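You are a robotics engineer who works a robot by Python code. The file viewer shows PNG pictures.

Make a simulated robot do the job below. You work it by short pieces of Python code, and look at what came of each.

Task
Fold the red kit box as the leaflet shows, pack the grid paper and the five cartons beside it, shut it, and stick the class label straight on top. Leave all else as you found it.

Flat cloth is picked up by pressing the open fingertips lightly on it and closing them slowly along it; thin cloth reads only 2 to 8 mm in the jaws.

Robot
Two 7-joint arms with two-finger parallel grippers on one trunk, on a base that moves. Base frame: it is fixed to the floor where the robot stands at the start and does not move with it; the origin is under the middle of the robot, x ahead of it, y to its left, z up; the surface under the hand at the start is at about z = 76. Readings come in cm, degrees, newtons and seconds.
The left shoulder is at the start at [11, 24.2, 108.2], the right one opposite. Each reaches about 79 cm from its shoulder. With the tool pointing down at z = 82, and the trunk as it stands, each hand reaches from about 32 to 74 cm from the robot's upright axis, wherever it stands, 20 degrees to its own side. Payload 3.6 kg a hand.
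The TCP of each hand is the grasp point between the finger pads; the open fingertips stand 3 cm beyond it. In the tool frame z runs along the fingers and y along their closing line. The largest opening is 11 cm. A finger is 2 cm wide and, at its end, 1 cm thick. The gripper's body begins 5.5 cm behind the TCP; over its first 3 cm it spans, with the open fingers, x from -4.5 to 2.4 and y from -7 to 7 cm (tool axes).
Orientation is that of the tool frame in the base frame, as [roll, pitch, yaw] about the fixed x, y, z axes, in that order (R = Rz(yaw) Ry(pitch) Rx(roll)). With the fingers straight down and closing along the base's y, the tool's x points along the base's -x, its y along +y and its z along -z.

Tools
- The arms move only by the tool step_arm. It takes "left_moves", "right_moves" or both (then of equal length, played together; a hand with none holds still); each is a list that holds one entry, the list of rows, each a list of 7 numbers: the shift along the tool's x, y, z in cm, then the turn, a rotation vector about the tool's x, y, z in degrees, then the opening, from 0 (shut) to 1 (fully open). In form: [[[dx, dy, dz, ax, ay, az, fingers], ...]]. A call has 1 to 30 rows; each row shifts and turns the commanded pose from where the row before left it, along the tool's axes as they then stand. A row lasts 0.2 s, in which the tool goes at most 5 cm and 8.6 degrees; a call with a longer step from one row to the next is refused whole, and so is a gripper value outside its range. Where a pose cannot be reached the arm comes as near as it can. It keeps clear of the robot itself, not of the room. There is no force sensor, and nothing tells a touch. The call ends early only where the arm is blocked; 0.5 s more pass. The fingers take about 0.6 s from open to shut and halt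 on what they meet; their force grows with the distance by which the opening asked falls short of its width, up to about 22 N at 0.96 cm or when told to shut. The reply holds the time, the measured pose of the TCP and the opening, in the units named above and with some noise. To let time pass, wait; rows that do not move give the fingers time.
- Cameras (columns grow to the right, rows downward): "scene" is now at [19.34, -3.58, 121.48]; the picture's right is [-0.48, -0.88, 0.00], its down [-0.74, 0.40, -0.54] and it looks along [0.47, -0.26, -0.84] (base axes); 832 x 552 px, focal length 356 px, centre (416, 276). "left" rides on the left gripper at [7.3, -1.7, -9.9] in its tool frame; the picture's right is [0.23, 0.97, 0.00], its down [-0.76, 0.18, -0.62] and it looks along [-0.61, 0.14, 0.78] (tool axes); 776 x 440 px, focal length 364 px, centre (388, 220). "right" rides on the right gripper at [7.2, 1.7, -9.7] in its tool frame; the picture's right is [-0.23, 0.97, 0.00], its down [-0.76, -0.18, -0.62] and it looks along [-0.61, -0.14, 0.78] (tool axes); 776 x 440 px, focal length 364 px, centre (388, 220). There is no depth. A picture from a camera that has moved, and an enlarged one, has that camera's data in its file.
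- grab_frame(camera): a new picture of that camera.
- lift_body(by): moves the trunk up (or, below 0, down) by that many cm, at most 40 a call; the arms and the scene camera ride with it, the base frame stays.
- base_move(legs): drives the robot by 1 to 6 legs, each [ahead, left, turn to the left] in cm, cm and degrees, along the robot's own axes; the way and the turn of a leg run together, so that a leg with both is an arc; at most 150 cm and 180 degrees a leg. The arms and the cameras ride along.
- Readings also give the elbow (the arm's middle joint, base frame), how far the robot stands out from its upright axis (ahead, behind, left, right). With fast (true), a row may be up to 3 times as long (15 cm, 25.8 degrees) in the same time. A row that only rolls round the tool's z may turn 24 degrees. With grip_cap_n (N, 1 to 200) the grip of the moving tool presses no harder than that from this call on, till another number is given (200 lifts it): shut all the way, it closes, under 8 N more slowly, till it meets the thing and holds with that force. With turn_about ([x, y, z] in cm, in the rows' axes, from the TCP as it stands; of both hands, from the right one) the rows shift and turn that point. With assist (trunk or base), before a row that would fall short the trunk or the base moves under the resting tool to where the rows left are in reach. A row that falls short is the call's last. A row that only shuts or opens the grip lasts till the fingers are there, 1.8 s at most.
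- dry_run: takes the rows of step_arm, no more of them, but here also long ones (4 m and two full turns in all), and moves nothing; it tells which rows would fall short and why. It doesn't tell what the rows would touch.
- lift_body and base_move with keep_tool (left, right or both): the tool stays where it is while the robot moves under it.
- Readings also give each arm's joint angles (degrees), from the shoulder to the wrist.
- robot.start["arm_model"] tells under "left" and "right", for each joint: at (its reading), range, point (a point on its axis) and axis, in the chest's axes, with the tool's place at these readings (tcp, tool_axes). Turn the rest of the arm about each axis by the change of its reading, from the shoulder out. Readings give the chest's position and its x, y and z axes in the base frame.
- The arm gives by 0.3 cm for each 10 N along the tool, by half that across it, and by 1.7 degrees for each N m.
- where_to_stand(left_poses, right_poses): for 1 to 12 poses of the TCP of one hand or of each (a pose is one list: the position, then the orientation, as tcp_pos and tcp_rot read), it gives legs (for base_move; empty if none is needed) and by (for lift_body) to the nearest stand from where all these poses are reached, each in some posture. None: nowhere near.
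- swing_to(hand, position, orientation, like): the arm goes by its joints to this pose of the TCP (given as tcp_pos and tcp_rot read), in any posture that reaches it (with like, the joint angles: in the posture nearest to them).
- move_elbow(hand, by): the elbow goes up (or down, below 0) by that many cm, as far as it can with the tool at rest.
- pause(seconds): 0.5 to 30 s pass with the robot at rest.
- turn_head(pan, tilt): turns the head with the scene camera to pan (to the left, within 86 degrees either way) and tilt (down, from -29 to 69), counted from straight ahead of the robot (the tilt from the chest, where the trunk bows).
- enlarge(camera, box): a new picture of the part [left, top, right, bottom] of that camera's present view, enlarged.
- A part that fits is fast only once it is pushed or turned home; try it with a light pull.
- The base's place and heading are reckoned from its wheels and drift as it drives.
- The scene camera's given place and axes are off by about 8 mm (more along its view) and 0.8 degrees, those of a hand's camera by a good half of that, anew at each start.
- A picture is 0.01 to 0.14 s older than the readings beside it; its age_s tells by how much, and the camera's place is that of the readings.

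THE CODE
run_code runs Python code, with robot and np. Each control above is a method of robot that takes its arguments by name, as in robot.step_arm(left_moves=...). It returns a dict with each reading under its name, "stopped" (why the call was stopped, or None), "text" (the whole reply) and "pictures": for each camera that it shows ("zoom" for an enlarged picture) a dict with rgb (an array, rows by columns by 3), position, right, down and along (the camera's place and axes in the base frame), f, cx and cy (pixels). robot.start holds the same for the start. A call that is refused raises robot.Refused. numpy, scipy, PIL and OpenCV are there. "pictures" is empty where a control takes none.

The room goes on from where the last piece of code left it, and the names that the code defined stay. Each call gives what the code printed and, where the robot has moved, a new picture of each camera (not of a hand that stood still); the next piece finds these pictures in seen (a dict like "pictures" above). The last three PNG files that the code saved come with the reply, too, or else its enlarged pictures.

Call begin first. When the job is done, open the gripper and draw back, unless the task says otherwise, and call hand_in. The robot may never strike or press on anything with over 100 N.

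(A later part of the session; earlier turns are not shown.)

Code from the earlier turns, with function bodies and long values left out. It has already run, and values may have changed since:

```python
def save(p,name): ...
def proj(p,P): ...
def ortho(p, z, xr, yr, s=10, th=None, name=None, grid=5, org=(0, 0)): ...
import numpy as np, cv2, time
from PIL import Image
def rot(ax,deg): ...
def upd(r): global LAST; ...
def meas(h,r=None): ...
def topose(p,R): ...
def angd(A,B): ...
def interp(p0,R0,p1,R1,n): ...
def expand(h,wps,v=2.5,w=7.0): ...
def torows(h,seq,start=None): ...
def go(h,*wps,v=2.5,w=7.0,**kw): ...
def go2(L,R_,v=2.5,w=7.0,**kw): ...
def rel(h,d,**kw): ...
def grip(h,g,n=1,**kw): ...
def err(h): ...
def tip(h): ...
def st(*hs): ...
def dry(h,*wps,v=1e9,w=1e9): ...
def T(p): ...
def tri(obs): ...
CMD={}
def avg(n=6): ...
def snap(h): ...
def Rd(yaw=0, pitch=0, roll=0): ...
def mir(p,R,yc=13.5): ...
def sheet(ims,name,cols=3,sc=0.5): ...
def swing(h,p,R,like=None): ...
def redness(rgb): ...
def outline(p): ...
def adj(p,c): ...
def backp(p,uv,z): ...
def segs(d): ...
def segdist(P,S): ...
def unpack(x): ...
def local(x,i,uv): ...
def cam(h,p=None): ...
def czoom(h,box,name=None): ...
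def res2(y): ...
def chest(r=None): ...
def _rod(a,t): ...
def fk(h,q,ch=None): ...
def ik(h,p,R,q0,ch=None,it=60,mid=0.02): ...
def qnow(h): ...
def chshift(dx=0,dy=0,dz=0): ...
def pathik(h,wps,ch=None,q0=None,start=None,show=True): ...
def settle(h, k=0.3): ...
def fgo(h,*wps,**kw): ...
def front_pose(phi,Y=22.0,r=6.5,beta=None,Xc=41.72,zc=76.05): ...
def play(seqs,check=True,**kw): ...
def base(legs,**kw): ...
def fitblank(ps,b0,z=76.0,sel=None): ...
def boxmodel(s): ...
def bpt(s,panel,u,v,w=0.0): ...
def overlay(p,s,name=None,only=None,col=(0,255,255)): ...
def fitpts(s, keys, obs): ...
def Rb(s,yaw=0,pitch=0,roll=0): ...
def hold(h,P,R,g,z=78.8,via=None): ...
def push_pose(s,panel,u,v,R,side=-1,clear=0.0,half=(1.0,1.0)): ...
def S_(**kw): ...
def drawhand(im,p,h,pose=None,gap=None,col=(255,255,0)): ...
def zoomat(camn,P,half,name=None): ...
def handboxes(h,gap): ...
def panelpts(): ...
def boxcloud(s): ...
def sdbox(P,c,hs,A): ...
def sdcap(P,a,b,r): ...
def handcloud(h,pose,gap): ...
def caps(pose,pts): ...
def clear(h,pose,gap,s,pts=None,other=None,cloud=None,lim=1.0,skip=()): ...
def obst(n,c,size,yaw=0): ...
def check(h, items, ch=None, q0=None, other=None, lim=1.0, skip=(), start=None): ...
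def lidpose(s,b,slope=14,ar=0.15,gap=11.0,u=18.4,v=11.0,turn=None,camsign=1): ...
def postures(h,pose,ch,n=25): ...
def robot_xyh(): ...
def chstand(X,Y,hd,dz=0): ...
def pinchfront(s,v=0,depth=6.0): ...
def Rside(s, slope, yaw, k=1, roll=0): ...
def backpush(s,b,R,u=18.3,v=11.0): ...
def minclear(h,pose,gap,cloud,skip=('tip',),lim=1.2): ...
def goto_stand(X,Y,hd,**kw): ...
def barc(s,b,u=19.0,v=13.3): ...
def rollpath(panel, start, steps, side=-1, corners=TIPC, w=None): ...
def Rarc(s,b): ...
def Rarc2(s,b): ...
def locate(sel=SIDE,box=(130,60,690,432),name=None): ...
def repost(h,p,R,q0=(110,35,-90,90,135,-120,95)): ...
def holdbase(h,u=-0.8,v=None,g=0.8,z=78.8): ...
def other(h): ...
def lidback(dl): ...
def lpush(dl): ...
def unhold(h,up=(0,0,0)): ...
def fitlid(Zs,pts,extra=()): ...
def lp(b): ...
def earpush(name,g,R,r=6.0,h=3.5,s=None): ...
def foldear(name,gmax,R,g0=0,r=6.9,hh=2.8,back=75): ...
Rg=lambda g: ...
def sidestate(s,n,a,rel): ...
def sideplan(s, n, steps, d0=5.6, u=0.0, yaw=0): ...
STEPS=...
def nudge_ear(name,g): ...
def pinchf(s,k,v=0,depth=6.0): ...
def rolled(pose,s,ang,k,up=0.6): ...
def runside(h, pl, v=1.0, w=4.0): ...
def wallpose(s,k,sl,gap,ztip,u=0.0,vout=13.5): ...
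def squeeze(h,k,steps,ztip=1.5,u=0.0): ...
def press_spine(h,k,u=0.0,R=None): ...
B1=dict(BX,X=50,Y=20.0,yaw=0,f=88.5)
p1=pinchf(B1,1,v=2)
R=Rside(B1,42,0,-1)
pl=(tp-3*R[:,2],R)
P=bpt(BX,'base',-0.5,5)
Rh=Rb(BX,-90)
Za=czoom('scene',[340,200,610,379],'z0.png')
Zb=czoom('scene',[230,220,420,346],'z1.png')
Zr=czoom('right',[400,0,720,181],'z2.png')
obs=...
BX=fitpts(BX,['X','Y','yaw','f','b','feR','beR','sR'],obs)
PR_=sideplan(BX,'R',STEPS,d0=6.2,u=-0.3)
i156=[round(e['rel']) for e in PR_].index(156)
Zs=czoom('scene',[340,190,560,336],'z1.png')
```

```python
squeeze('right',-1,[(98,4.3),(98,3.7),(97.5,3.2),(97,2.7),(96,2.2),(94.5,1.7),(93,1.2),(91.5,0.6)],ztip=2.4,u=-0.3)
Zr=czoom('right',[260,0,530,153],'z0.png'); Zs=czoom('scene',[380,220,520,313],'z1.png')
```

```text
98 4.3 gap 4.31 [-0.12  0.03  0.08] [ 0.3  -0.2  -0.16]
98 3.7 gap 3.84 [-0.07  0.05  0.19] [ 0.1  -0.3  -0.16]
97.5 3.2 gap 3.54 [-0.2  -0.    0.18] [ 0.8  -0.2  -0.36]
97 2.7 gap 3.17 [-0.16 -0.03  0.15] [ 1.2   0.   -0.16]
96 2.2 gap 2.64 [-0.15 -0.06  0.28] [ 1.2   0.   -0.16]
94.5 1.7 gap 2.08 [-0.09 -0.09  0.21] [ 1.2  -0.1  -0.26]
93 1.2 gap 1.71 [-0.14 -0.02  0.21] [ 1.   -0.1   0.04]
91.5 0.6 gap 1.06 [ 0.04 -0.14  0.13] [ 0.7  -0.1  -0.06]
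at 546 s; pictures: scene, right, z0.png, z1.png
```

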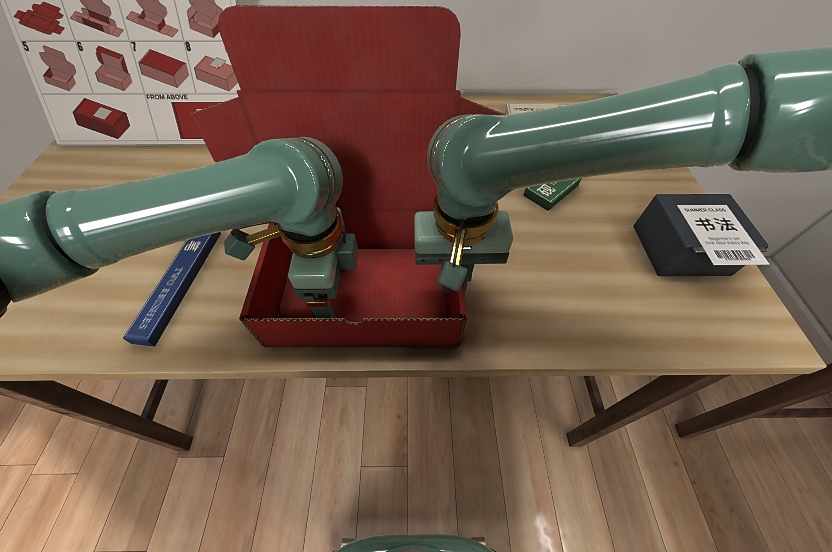

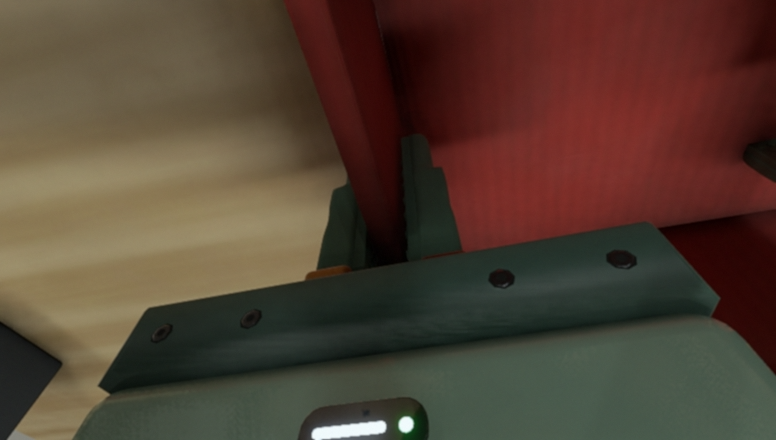

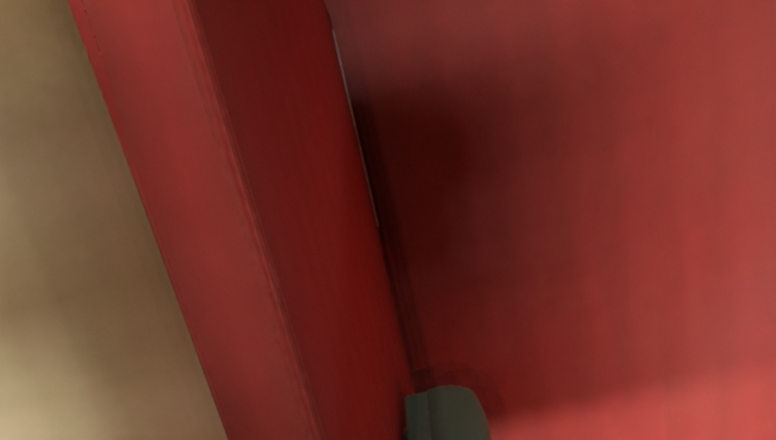

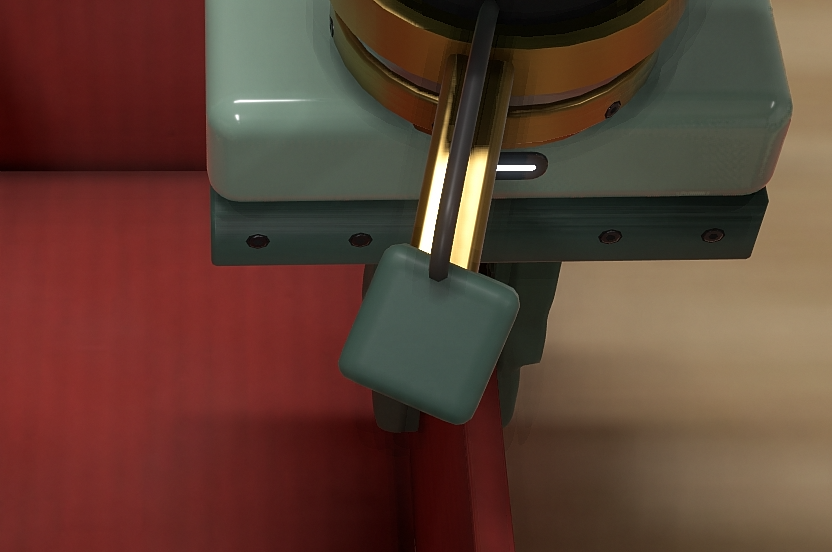

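```python
go('right',wallpose(BX,-1,90,0.9,2.4,u=-0.3)[:2]+(0.0,)); grip('right',0.0); print(LAST['right_finger_gap'],*err('right'))
Zr=czoom('right',[260,0,530,153],'z0.png')
grip('right',0.25,n=2)
go('right',(CMD['right'][0]+[0,0,8.5],None),v=1.5)
BX.update(sR=90,pR=90,iR=90,beR=90,feR=90,Y=BX['Y']-0.25)
press_spine('right',-1,R=Rb(BX,0))
fgo('right',([48,2,93],Rd(0)),([44,-12,97],Rd(0)),v=3)
go('left',(CMD['left'][0]+[0,0,2],None),v=1); fgo('left',(CMD['left'][0]+[0,0,8],None,1.0),v=3)
fgo('left',([49.5,BX['Y']-5.4,89],Rd(-90,8)),v=3)
Z=zoomat('left',bpt(BX,'base',0,-12.5),150,'z1.png'); Z=zoomat('left',bpt(BX,'base',4.6,-12.5),65,'z2.png')
```

```text
0.9 [-0.14 -0.22  0.27] [ 0.   -0.1  -0.06]
87.9 87.91 0.01 | 87.7 87.89 0.19 | 87.5 87.84 0.34 | 87.3 87.66 0.36 | 87.15 87.64 0.49 |
at 560 s; pictures: scene, right, left, z0.png, z1.png, z2.png
```

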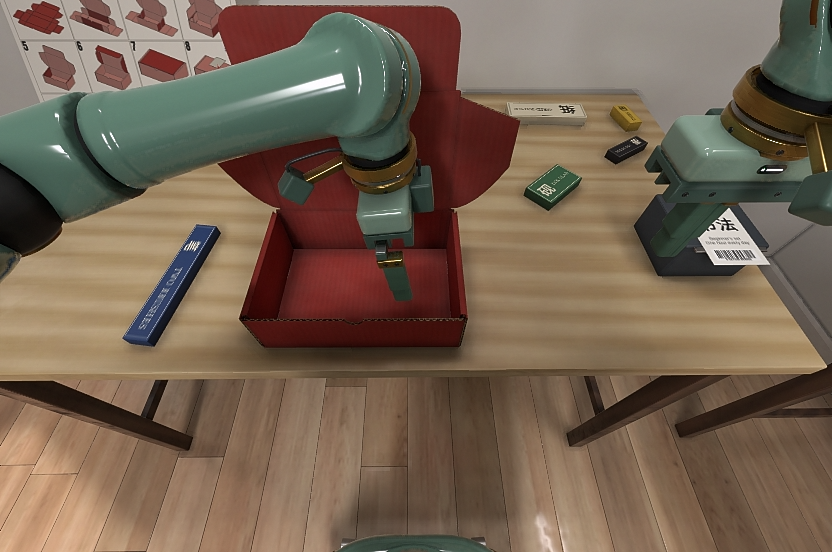

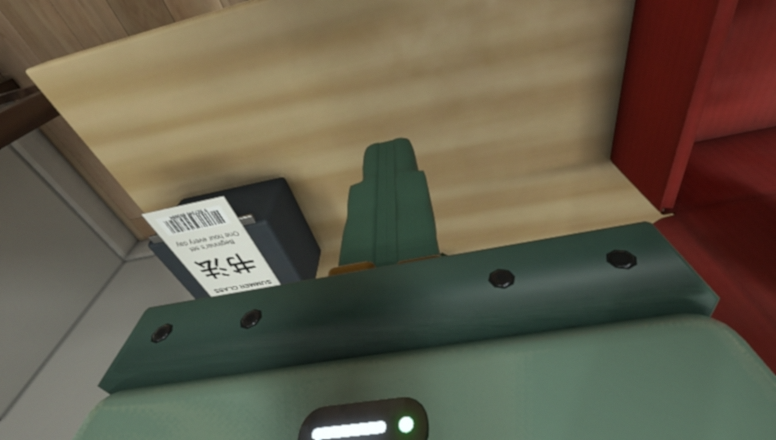

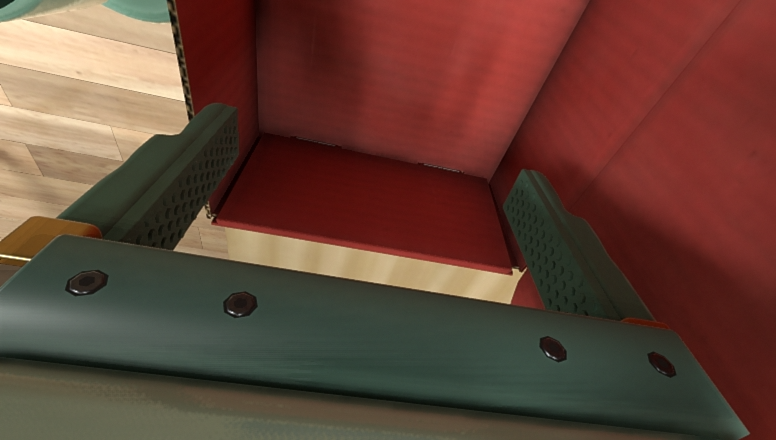

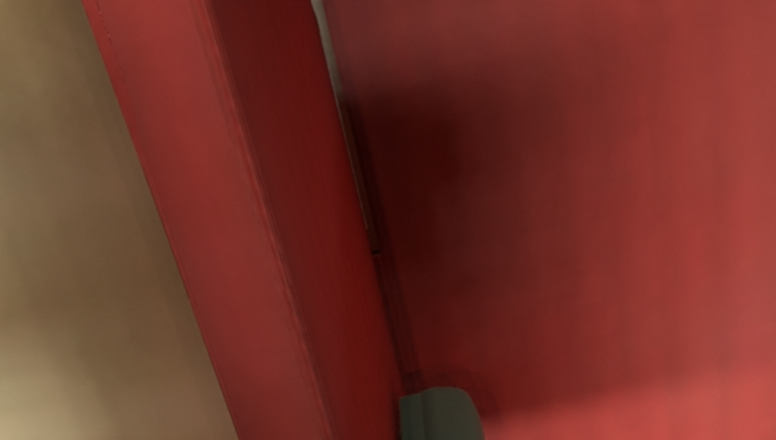

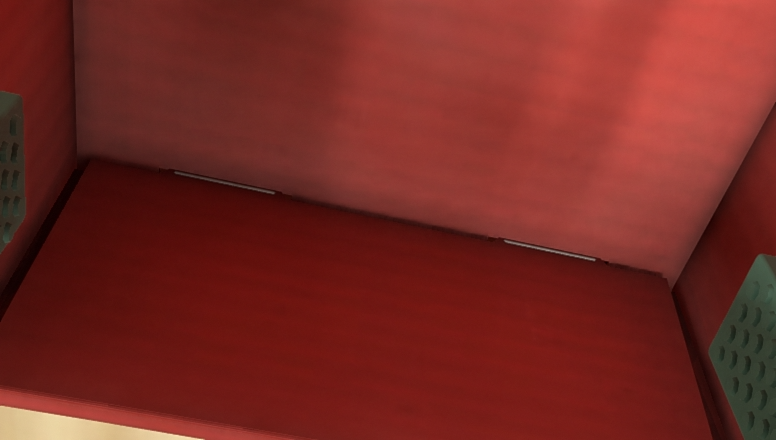

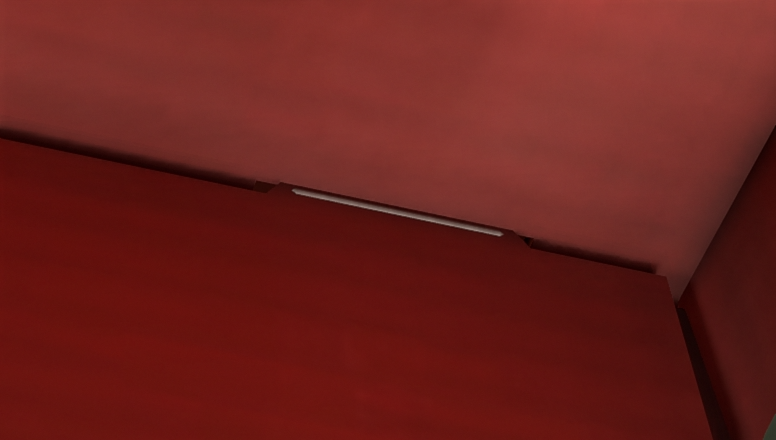

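```python
fgo('left',([49.5,BX['Y']+1.5,91],Rd(-90,18)),v=3)
Rr=Rb(BX,90); P=bpt(BX,'base',0,-11.85)
fgo('right',([48,2,93],Rd(60)),([P[0],P[1],90],Rr),v=3); fgo('right',([P[0],P[1],88.3],Rr))
def tabs(h,k,half=45):
    return np.hstack([zoomat(h,bpt(BX,'base',u,k*12.5),half)['rgb'][110:330] for u in (-4.6,4.6)])
ims=[tabs('left',-1)]
for z in (87.8,87.5,87.2,86.9,86.6):
    go('right',([P[0],P[1],z],Rr)); print(z,meas('right')[0][2].round(2),err('right')[0][2].round(2),end=' | ')
    if z in (87.2,86.6): ims.append(tabs('left',-1))
upd(robot.pause(seconds=2))
go('right',([P[0],P[1],89],Rr),v=0.6); ims.append(tabs('left',-1))
Image.fromarray(np.vstack(ims)).save('z0.png')
```

```text
87.8 87.85 0.05 | 87.5 87.74 0.24 | 87.2 87.73 0.53 | 86.9 87.71 0.81 | 86.6 87.69 1.09 |
at 571 s; pictures: scene, right, left, z0.png
```

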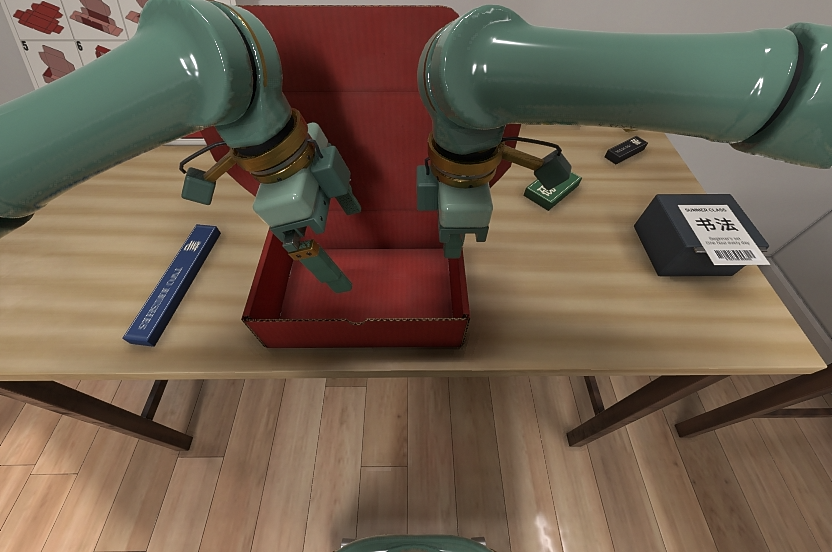

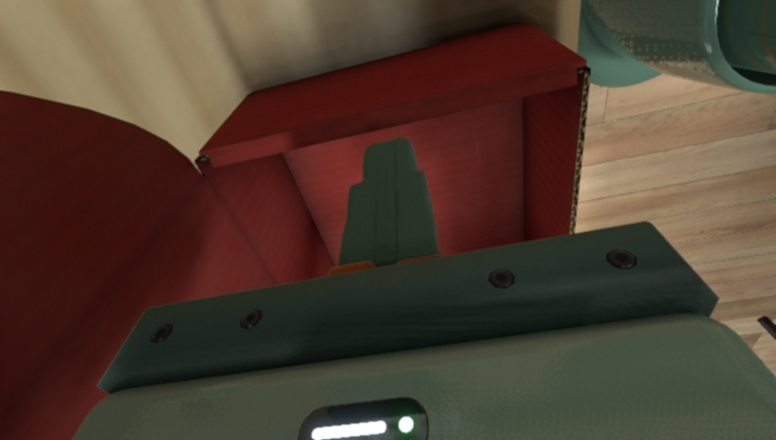

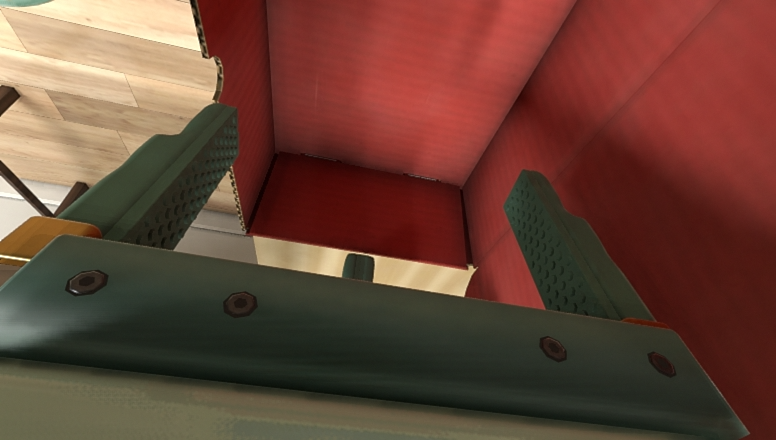

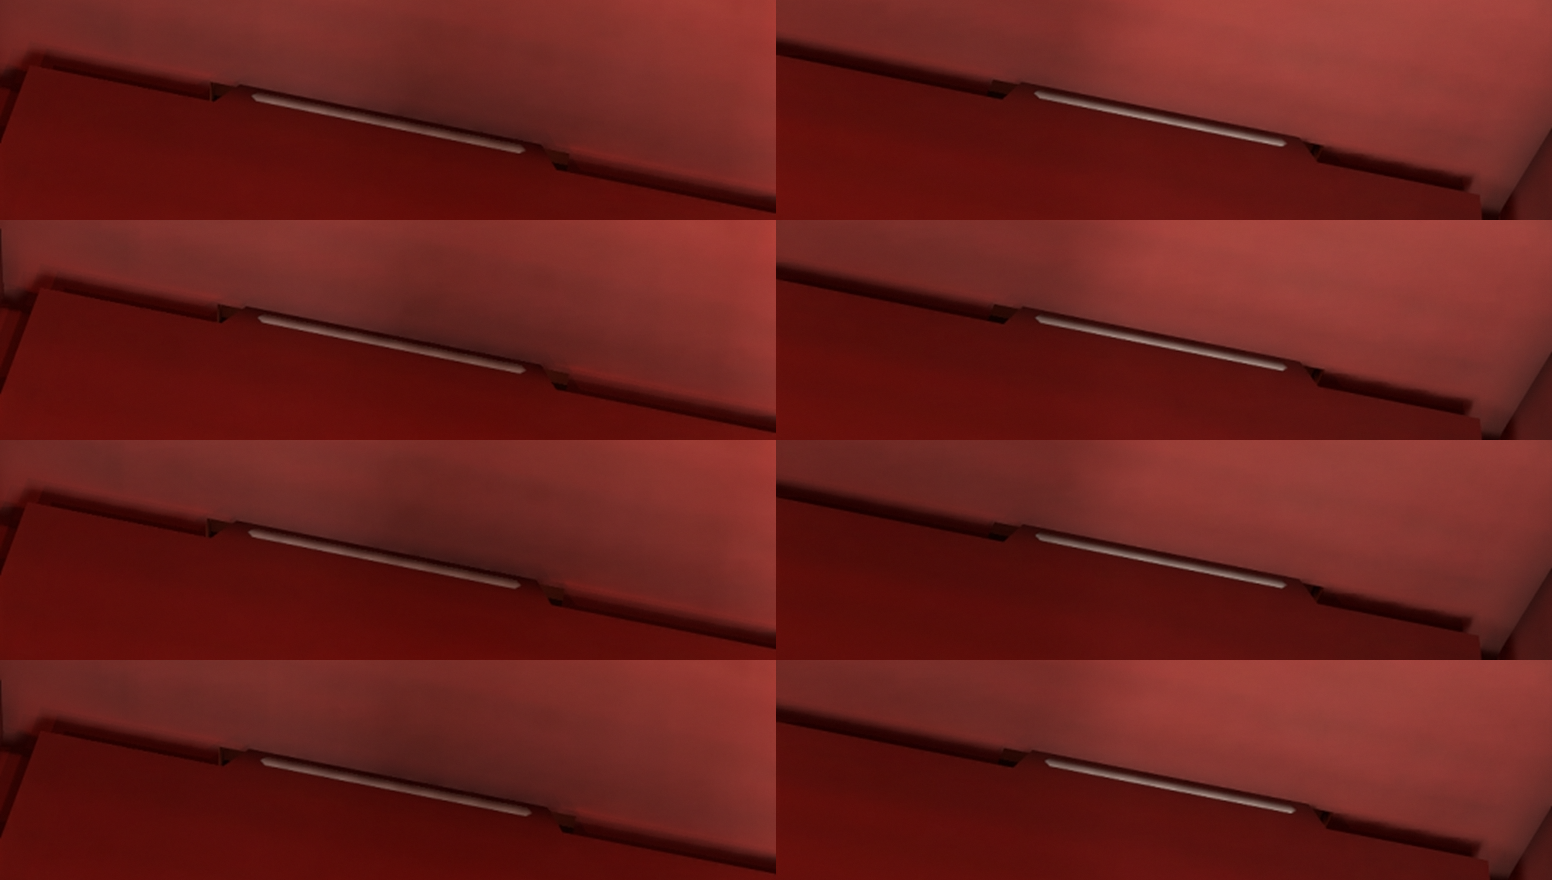

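```python
Za=czoom('scene',[230,250,490,422],'z1.png')
fgo('right',([P[0],P[1]-1,92],Rd(45)),([P[0],P[1]-1.2,92],Rb(BX,0),0.25),v=3)
Z=cam('right'); overlay(Z,BX,'z2.png',only=['sR','pR','iR','f','b','base']);
```

```text
at 574 s; pictures: scene, right, z1.png, z2.png
```

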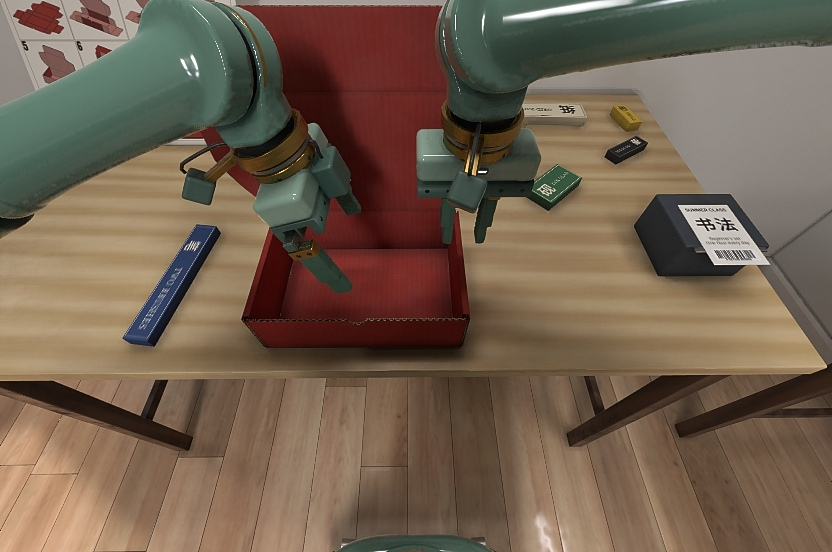

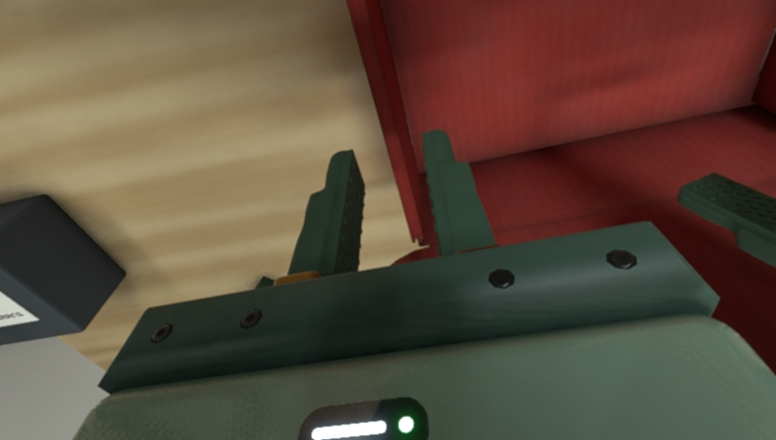

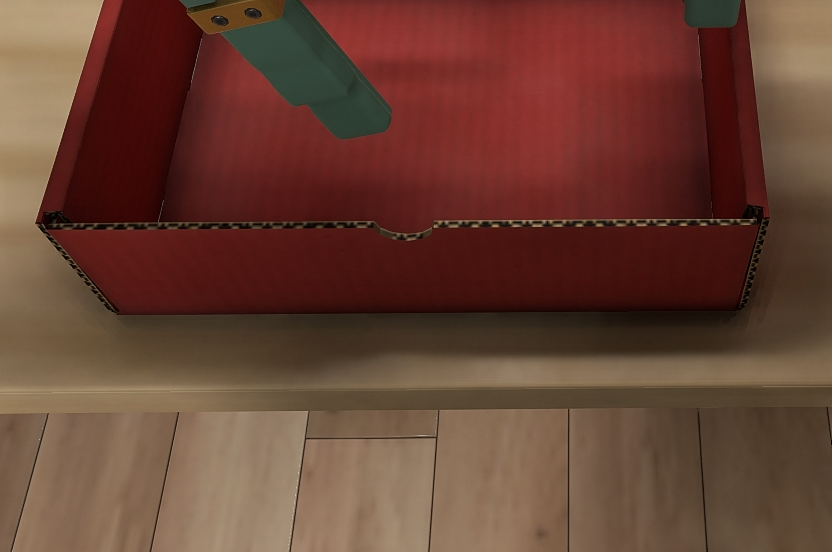

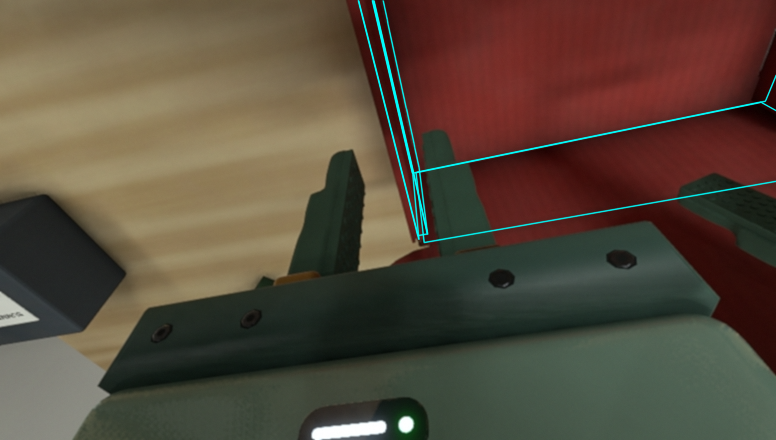

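```python
BX=fitpts(BX,['X','Y','yaw'],[(Za,'f',-17.03,13.05,(48,226)),(Za,'f',-17.03,1.1,(375,224)),(Za,'f',-17.03,-1.1,(434,223)),(Za,'f',-17.03,-13.05,(756,221)),(Za,'base',-8.8,13.35,(119,312)),(Za,'base',-8.8,-13.35,(741,307))])
def seat(h,k,watch):
    R=Rb(BX,0); P=bpt(BX,'base',0,k*13.03)
    fgo(h,([P[0],P[1],90],R,0.25)); go(h,([P[0],P[1],82.3],R),v=1.5)
    ims=[tabs(watch,k)]
    grip(h,0.0,grip_cap_n=14); print('gap',LAST[h+'_finger_gap']); ims.append(tabs(watch,k))
    for z in (81.9,81.5,81.1,80.7):
        go(h,([P[0],P[1],z],R)); print(z,err(h)[0][2].round(2),end=' | ')
    ims.append(tabs(watch,k))
    go(h,(None,None,0.25),(None,None,0.25),grip_cap_n=200); ims.append(tabs(watch,k))
    go(h,([P[0],P[1],90],R),v=1.5)
    Image.fromarray(np.vstack(ims)).save('z0.png')
seat('right',-1,'left')
```

```text
{'X': 50.27, 'Y': 20.03, 'yaw': 0.4} res [-1.2 -2.  -0.9 -2.2  0.1 -1.6  3.3 -1.8 -2.8  3.3  1.3  3.6]
gap 0.92
81.9 0.4 | 81.5 0.79 | 81.1 0.71 | 80.7 0.73 |
at 584 s; pictures: scene, right, z0.png
```

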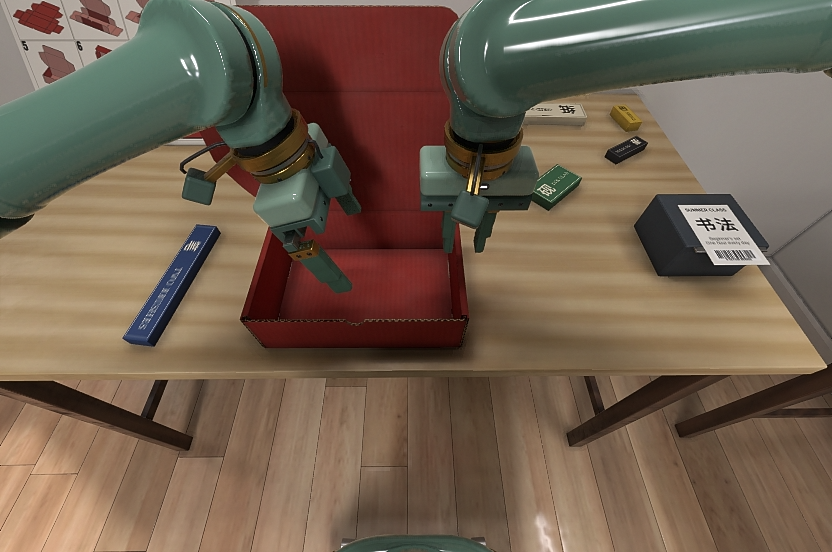

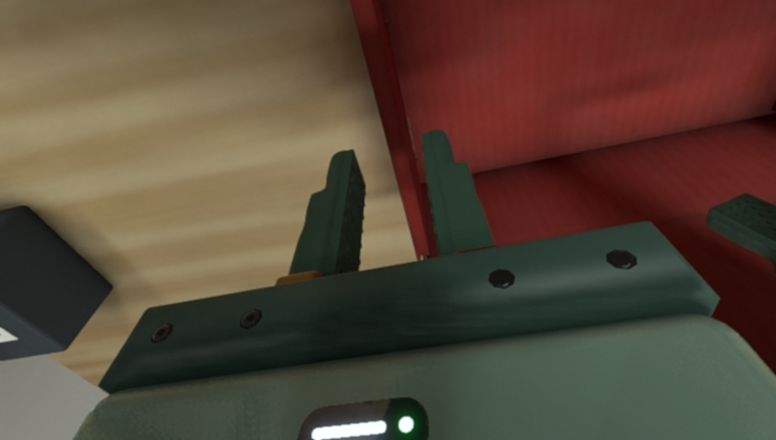

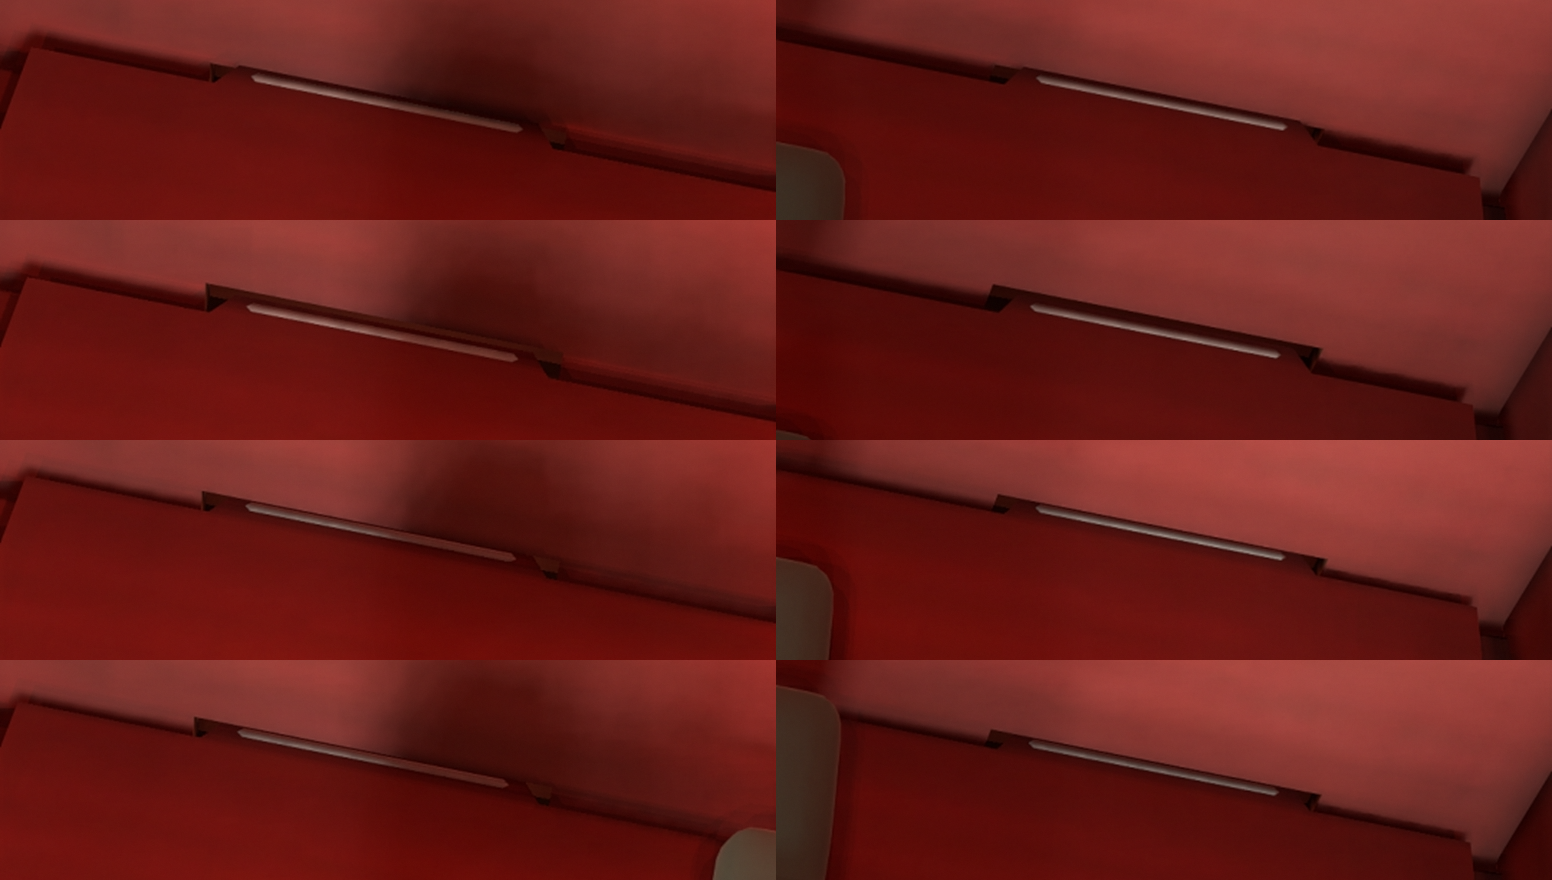

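```python
BX['Y']+=0.1
fgo('left',([48,30,93],Rd(-45,5),0.25),([50,33,92],Rb(BX,0)),v=3)
fgo('right',([48,10,93],Rd(45,5),1.0),([49.5,BX['Y']-1.5,91],Rd(90,18)),v=3)
seat('left',1,'right')
```

```text
gap 0.92
81.9 0.55 | 81.5 0.94 | 81.1 0.74 | 80.7 0.6 |
at 599 s; pictures: scene, right, left, z0.png
```

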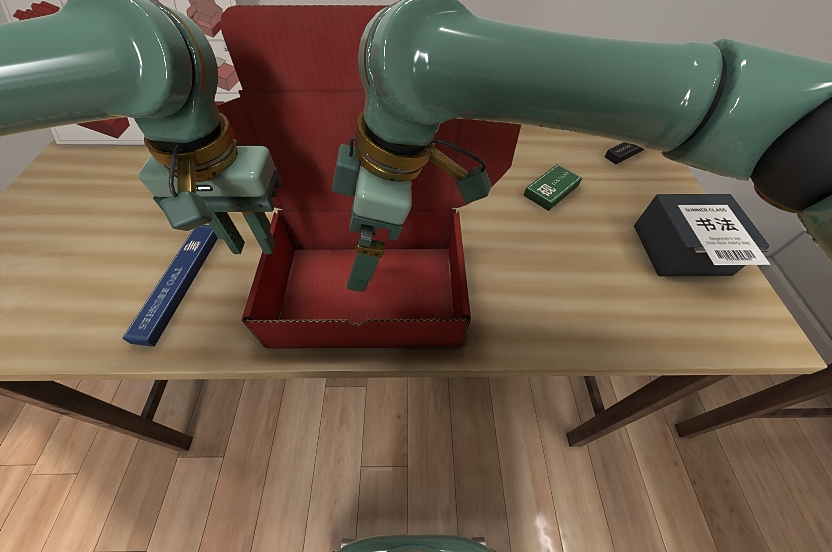

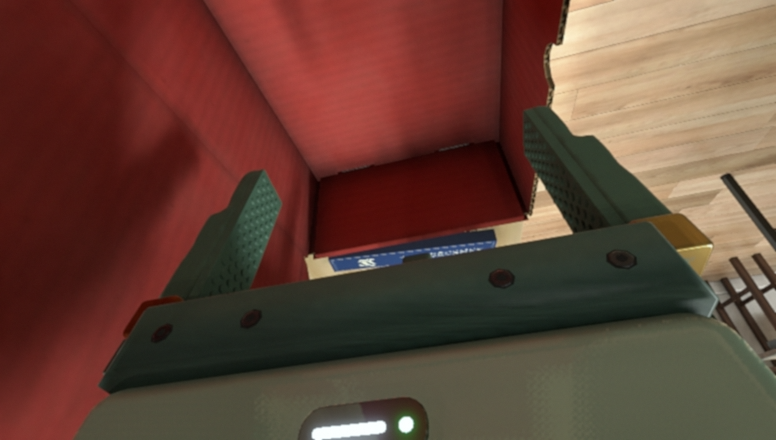

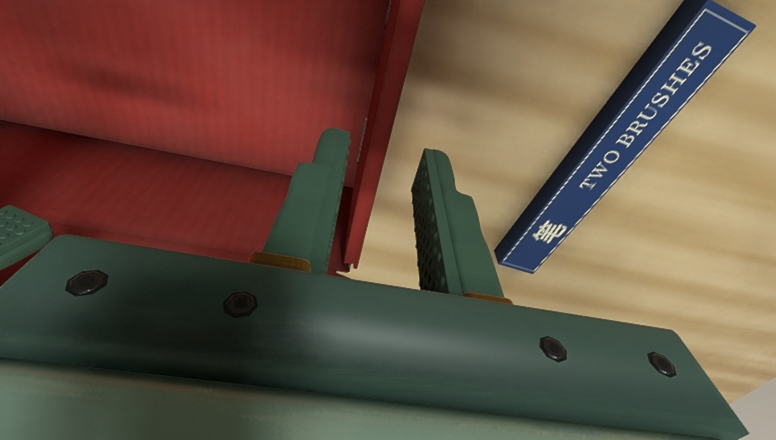

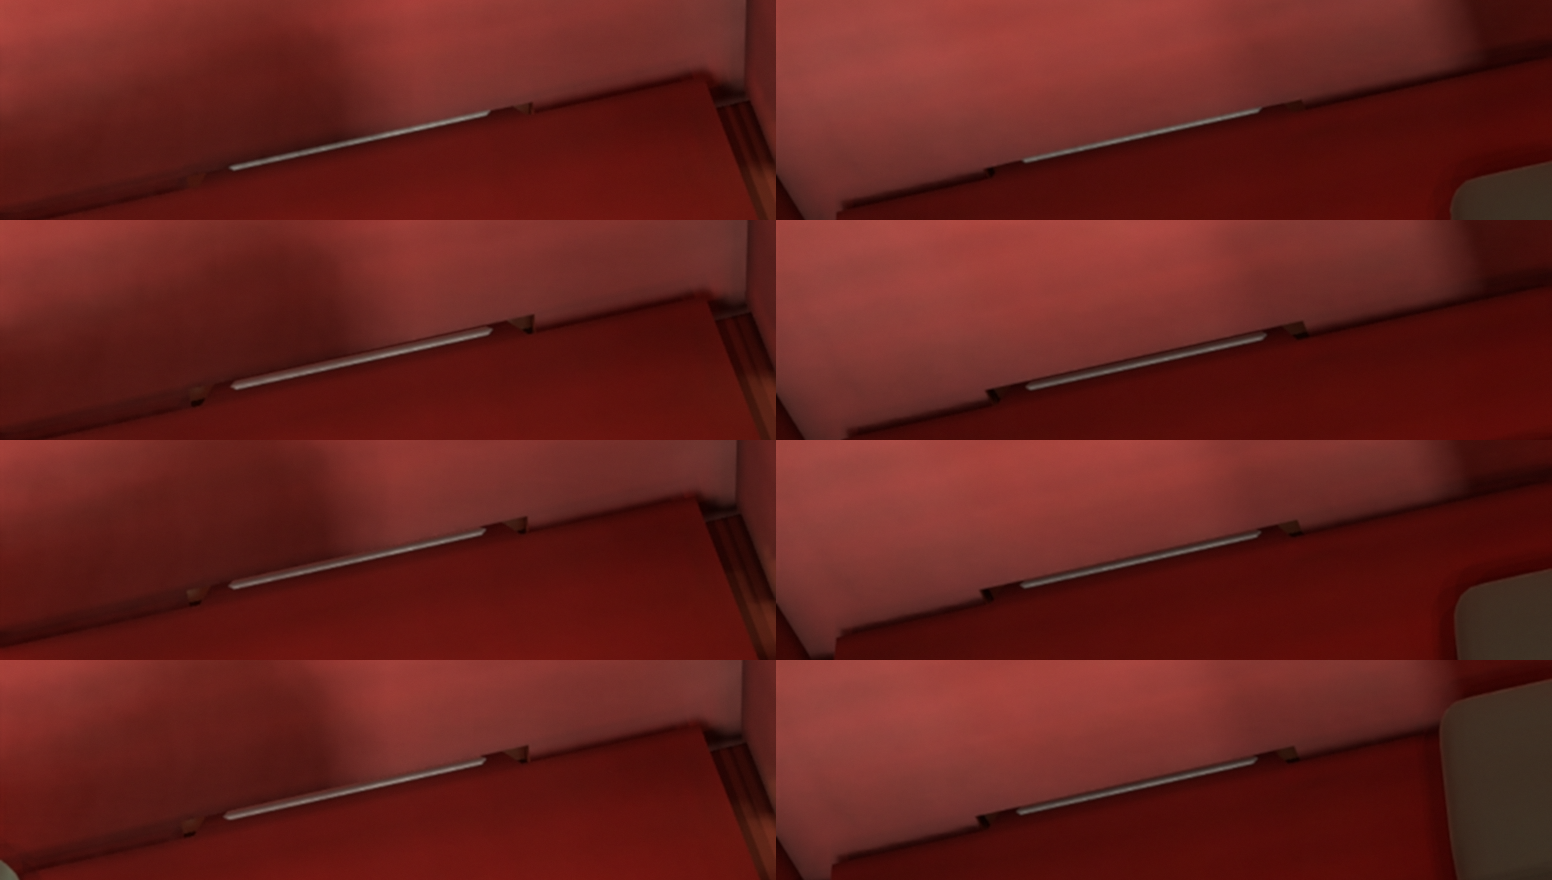

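```python
fgo('right',([44,4,96],Rd(45,5)),([42,-10,98],Rd(0)),v=3)
fgo('left',([47,47,94],Rd(0,0),1.0),v=3)
Vb=[cam('left')]; Zs=czoom('scene',[100,210,320,356],'z0.png'); save(Vb[0],'z1.png')
fgo('left',([52,44,92],Rd(60,0),1.0),v=3)
Vb.append(cam('left')); save(Vb[1],'z2.png')
```

```text
at 606 s; pictures: scene, right, left, z0.png, z1.png, z2.png
```

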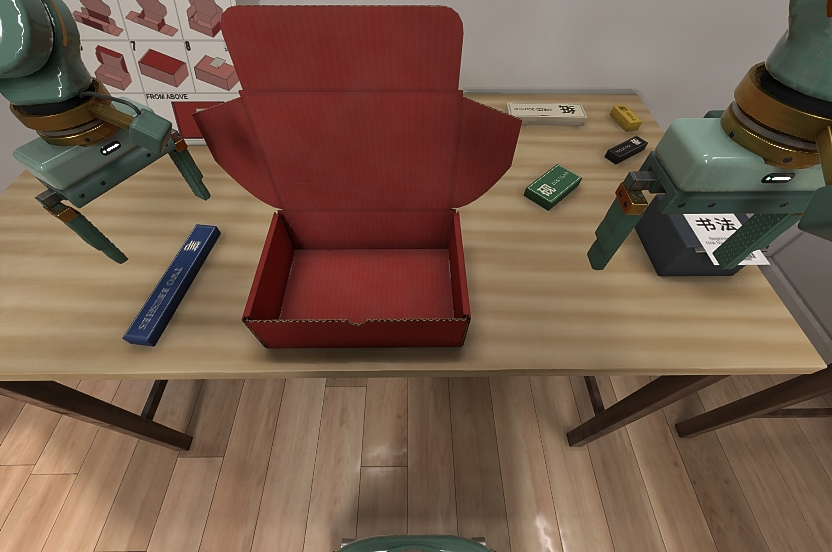

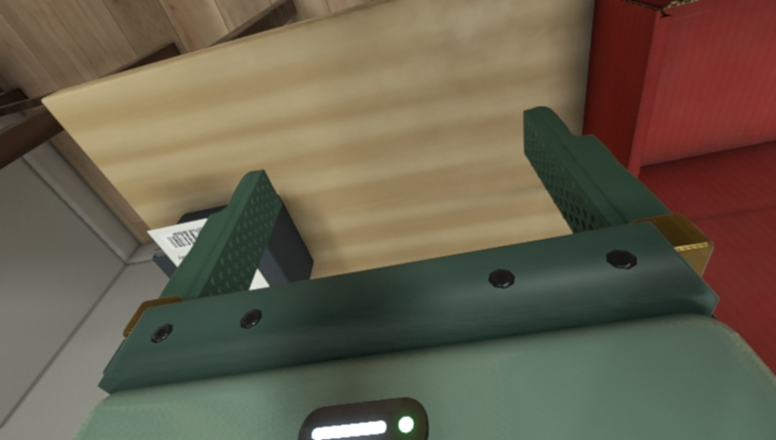

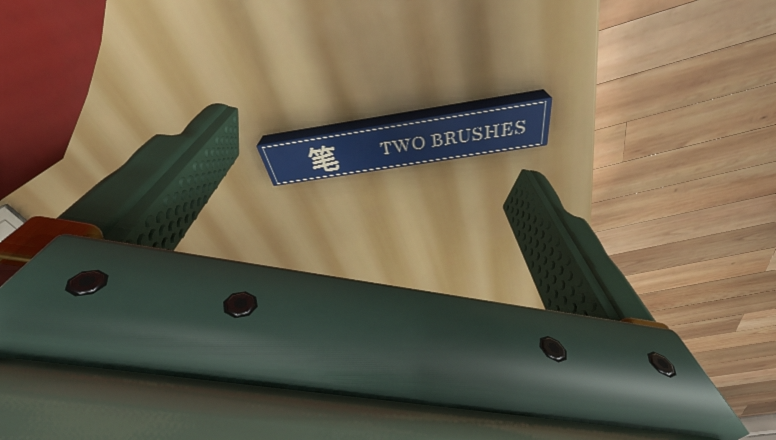

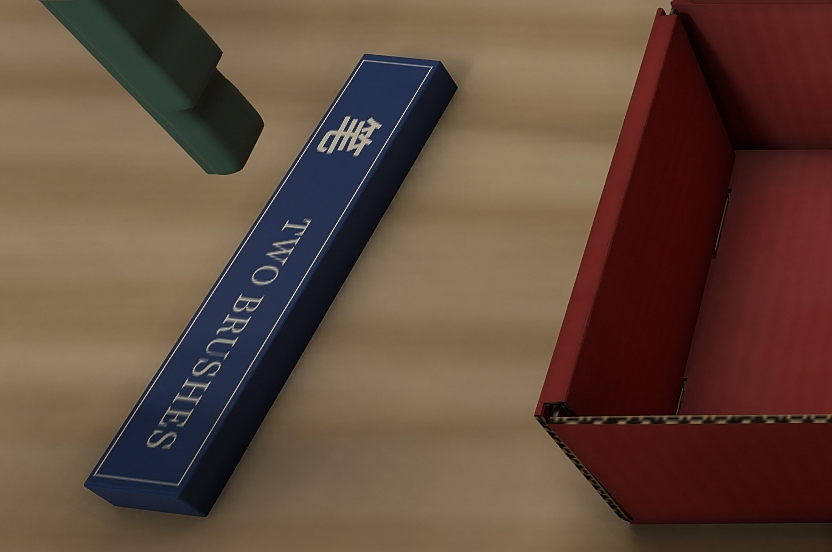

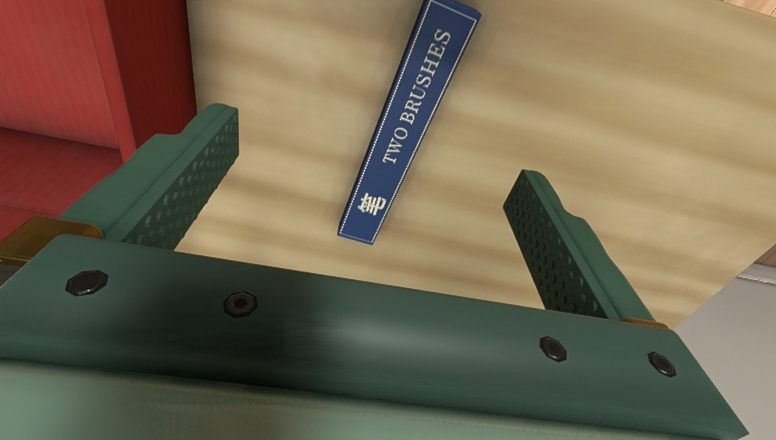

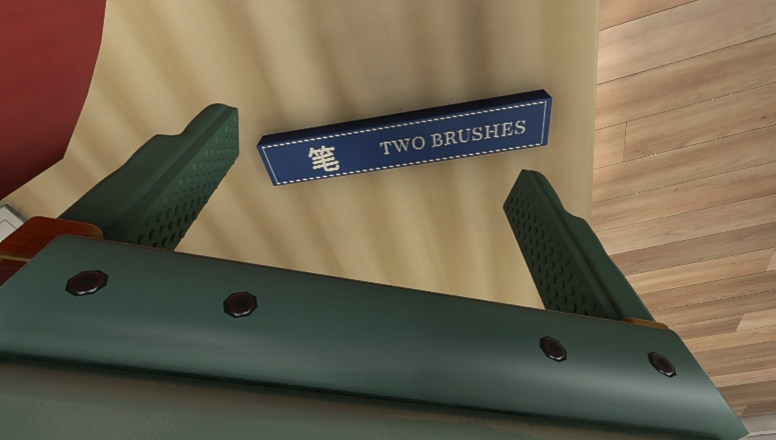

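```python
import inspect
st('left','right'); print(robot_xyh())
S=cam('scene'); save(S,'scene.png')
ortho(S,78.3,(35,110),(-45,70),s=9,th=0,name='ortho.png');
print(S['position'],S['along'])
print([k for k in LAST.keys()])
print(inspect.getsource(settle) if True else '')
```

```text
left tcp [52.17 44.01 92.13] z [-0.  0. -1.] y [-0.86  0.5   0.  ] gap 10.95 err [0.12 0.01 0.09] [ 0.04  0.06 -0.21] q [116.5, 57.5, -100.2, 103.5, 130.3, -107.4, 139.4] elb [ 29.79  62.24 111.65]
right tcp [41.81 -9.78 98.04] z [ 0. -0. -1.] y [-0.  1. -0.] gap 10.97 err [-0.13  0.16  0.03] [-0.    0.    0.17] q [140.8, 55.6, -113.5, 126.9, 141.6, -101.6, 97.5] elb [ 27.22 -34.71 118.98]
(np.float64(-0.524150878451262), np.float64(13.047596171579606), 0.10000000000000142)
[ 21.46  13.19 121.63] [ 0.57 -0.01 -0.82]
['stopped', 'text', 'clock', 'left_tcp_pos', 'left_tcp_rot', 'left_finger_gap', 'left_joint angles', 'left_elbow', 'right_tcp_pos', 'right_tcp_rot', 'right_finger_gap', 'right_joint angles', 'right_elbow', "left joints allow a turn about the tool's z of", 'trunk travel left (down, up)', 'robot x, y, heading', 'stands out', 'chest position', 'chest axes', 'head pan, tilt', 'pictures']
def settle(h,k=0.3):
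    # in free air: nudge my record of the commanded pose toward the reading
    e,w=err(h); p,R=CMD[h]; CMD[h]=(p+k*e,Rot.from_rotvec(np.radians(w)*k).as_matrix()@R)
at 606 s; pictures: scene.png, ortho.png
```

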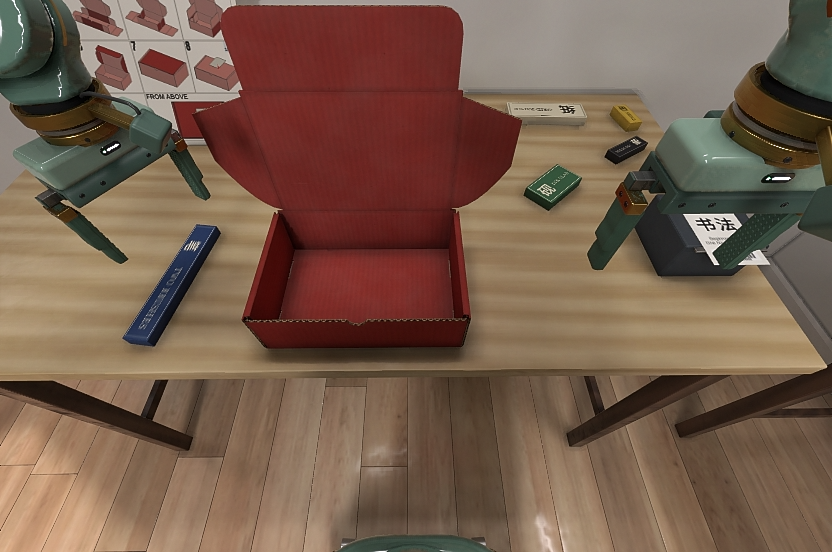

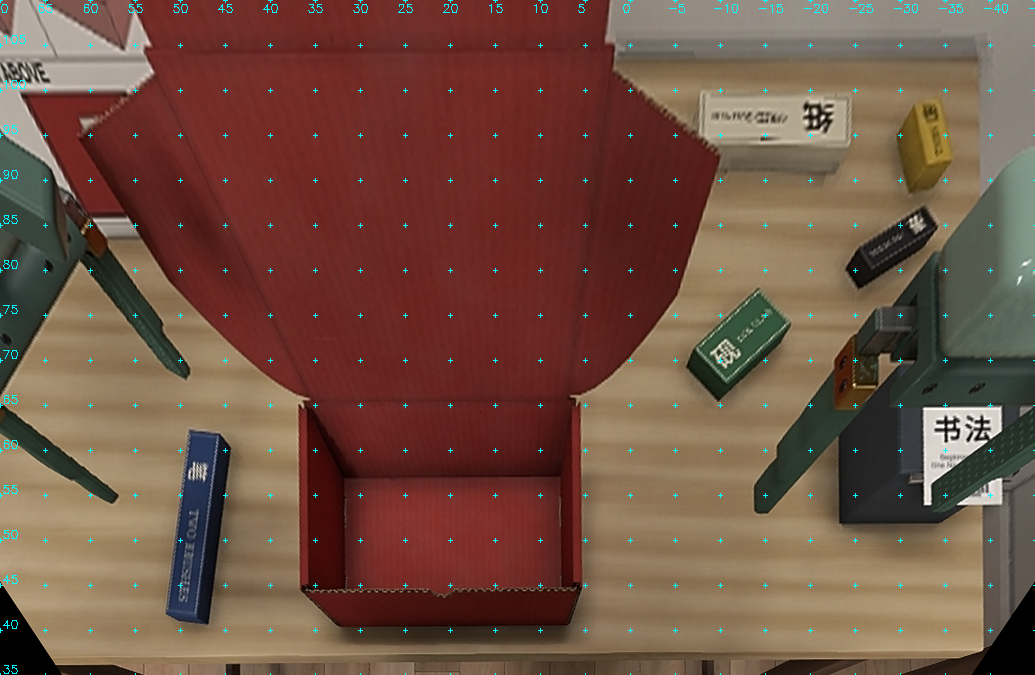

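```python
from scipy.optimize import least_squares
def cub(it):
    R=rot([0,0,1],it['yaw']); z0=it.get('z0',76.0)
    return {(a,b,c):np.array([it['X'],it['Y'],z0])+R@np.array([a*it['L']/2,b*it['W']/2,c*it['H']]) for a in(-1,1) for b in(-1,1) for c in(0,1)}
def fitcub(it,obs,keys=('X','Y','yaw','L','W','H'),verbose=True):
    it=dict(it)
    for rep in range(3):
        C=cub(it); asg=[]
        for p,top,uv in obs:
            if isinstance(top,tuple): asg.append(top); continue
            ks=[k for k in C if k[2]==top]; asg.append(min(ks,key=lambda k:np.linalg.norm(proj(p,C[k])-uv)))
        def res(x):
            s=dict(it); s.update(zip(keys,x)); C=cub(s); out=[]
            for (p,top,uv),k in zip(obs,asg):
                d=np.linalg.norm(C[k]-p['position']); out+=list((proj(p,C[k])-uv)*d/p['f'])
            return np.array(out)
        r=least_squares(res,[it[k] for k in keys]); it.update(zip(keys,r.x))
    if verbose:
        print({k:round(float(v),2) for k,v in it.items()},'res',np.round(np.linalg.norm(r.fun.reshape(-1,2),axis=1),2))
    return it
def drawcub(p,its,name=None,col=(0,255,255),k=1):
    im=p['rgb'].copy()
    if k!=1: im=cv2.resize(im,None,fx=k,fy=k,interpolation=cv2.INTER_CUBIC)
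    for it in (its if isinstance(its,list) else [its]):
        C=cub(it)
        for a in C:
            for b in C:
                if a<b and sum(x!=y for x,y in zip(a,b))==1:
                    cv2.line(im,tuple(np.round((proj(p,C[a])*k-0.5)*16).astype(int)),tuple(np.round((proj(p,C[b])*k-0.5)*16).astype(int)),col,1,cv2.LINE_AA,4)
    if name: Image.fromarray(im).save(name)
    return im
IT={}
IT['blue']=dict(X=52.3,Y=49.5,yaw=-6,L=21.5,W=3.8,H=2.2)
obs=[(Zs,1,(84,486)),(Zs,1,(186,501)),(Zs,1,(440,62)),(Zs,1,(364,54)),(Zs,0,(207,517)),(Zs,0,(457,88)),
(Vb[0],1,(337,236)),(Vb[0],1,(373,245)),(Vb[1],1,(257,146)),(Vb[1],1,(273,185)),(Vb[1],1,(551,98)),(Vb[1],1,(547,145)),(Vb[1],0,(262,136)),(Vb[1],0,(544,90))]
IT['blue']=fitcub(IT['blue'],obs)
drawcub(Zs,IT['blue'],'a.png');drawcub(Vb[0],IT['blue'],'b.png');drawcub(Vb[1],IT['blue'],'c.png');
```

```text
{'X': 52.37, 'Y': 49.12, 'yaw': -7.07, 'L': 20.99, 'W': 3.58, 'H': 1.57} res [0.1  0.26 0.14 0.07 0.07 0.16 0.22 0.13 0.06 0.21 0.12 0.04 0.1  0.05]
at 606 s; pictures: a.png, b.png, c.png
```

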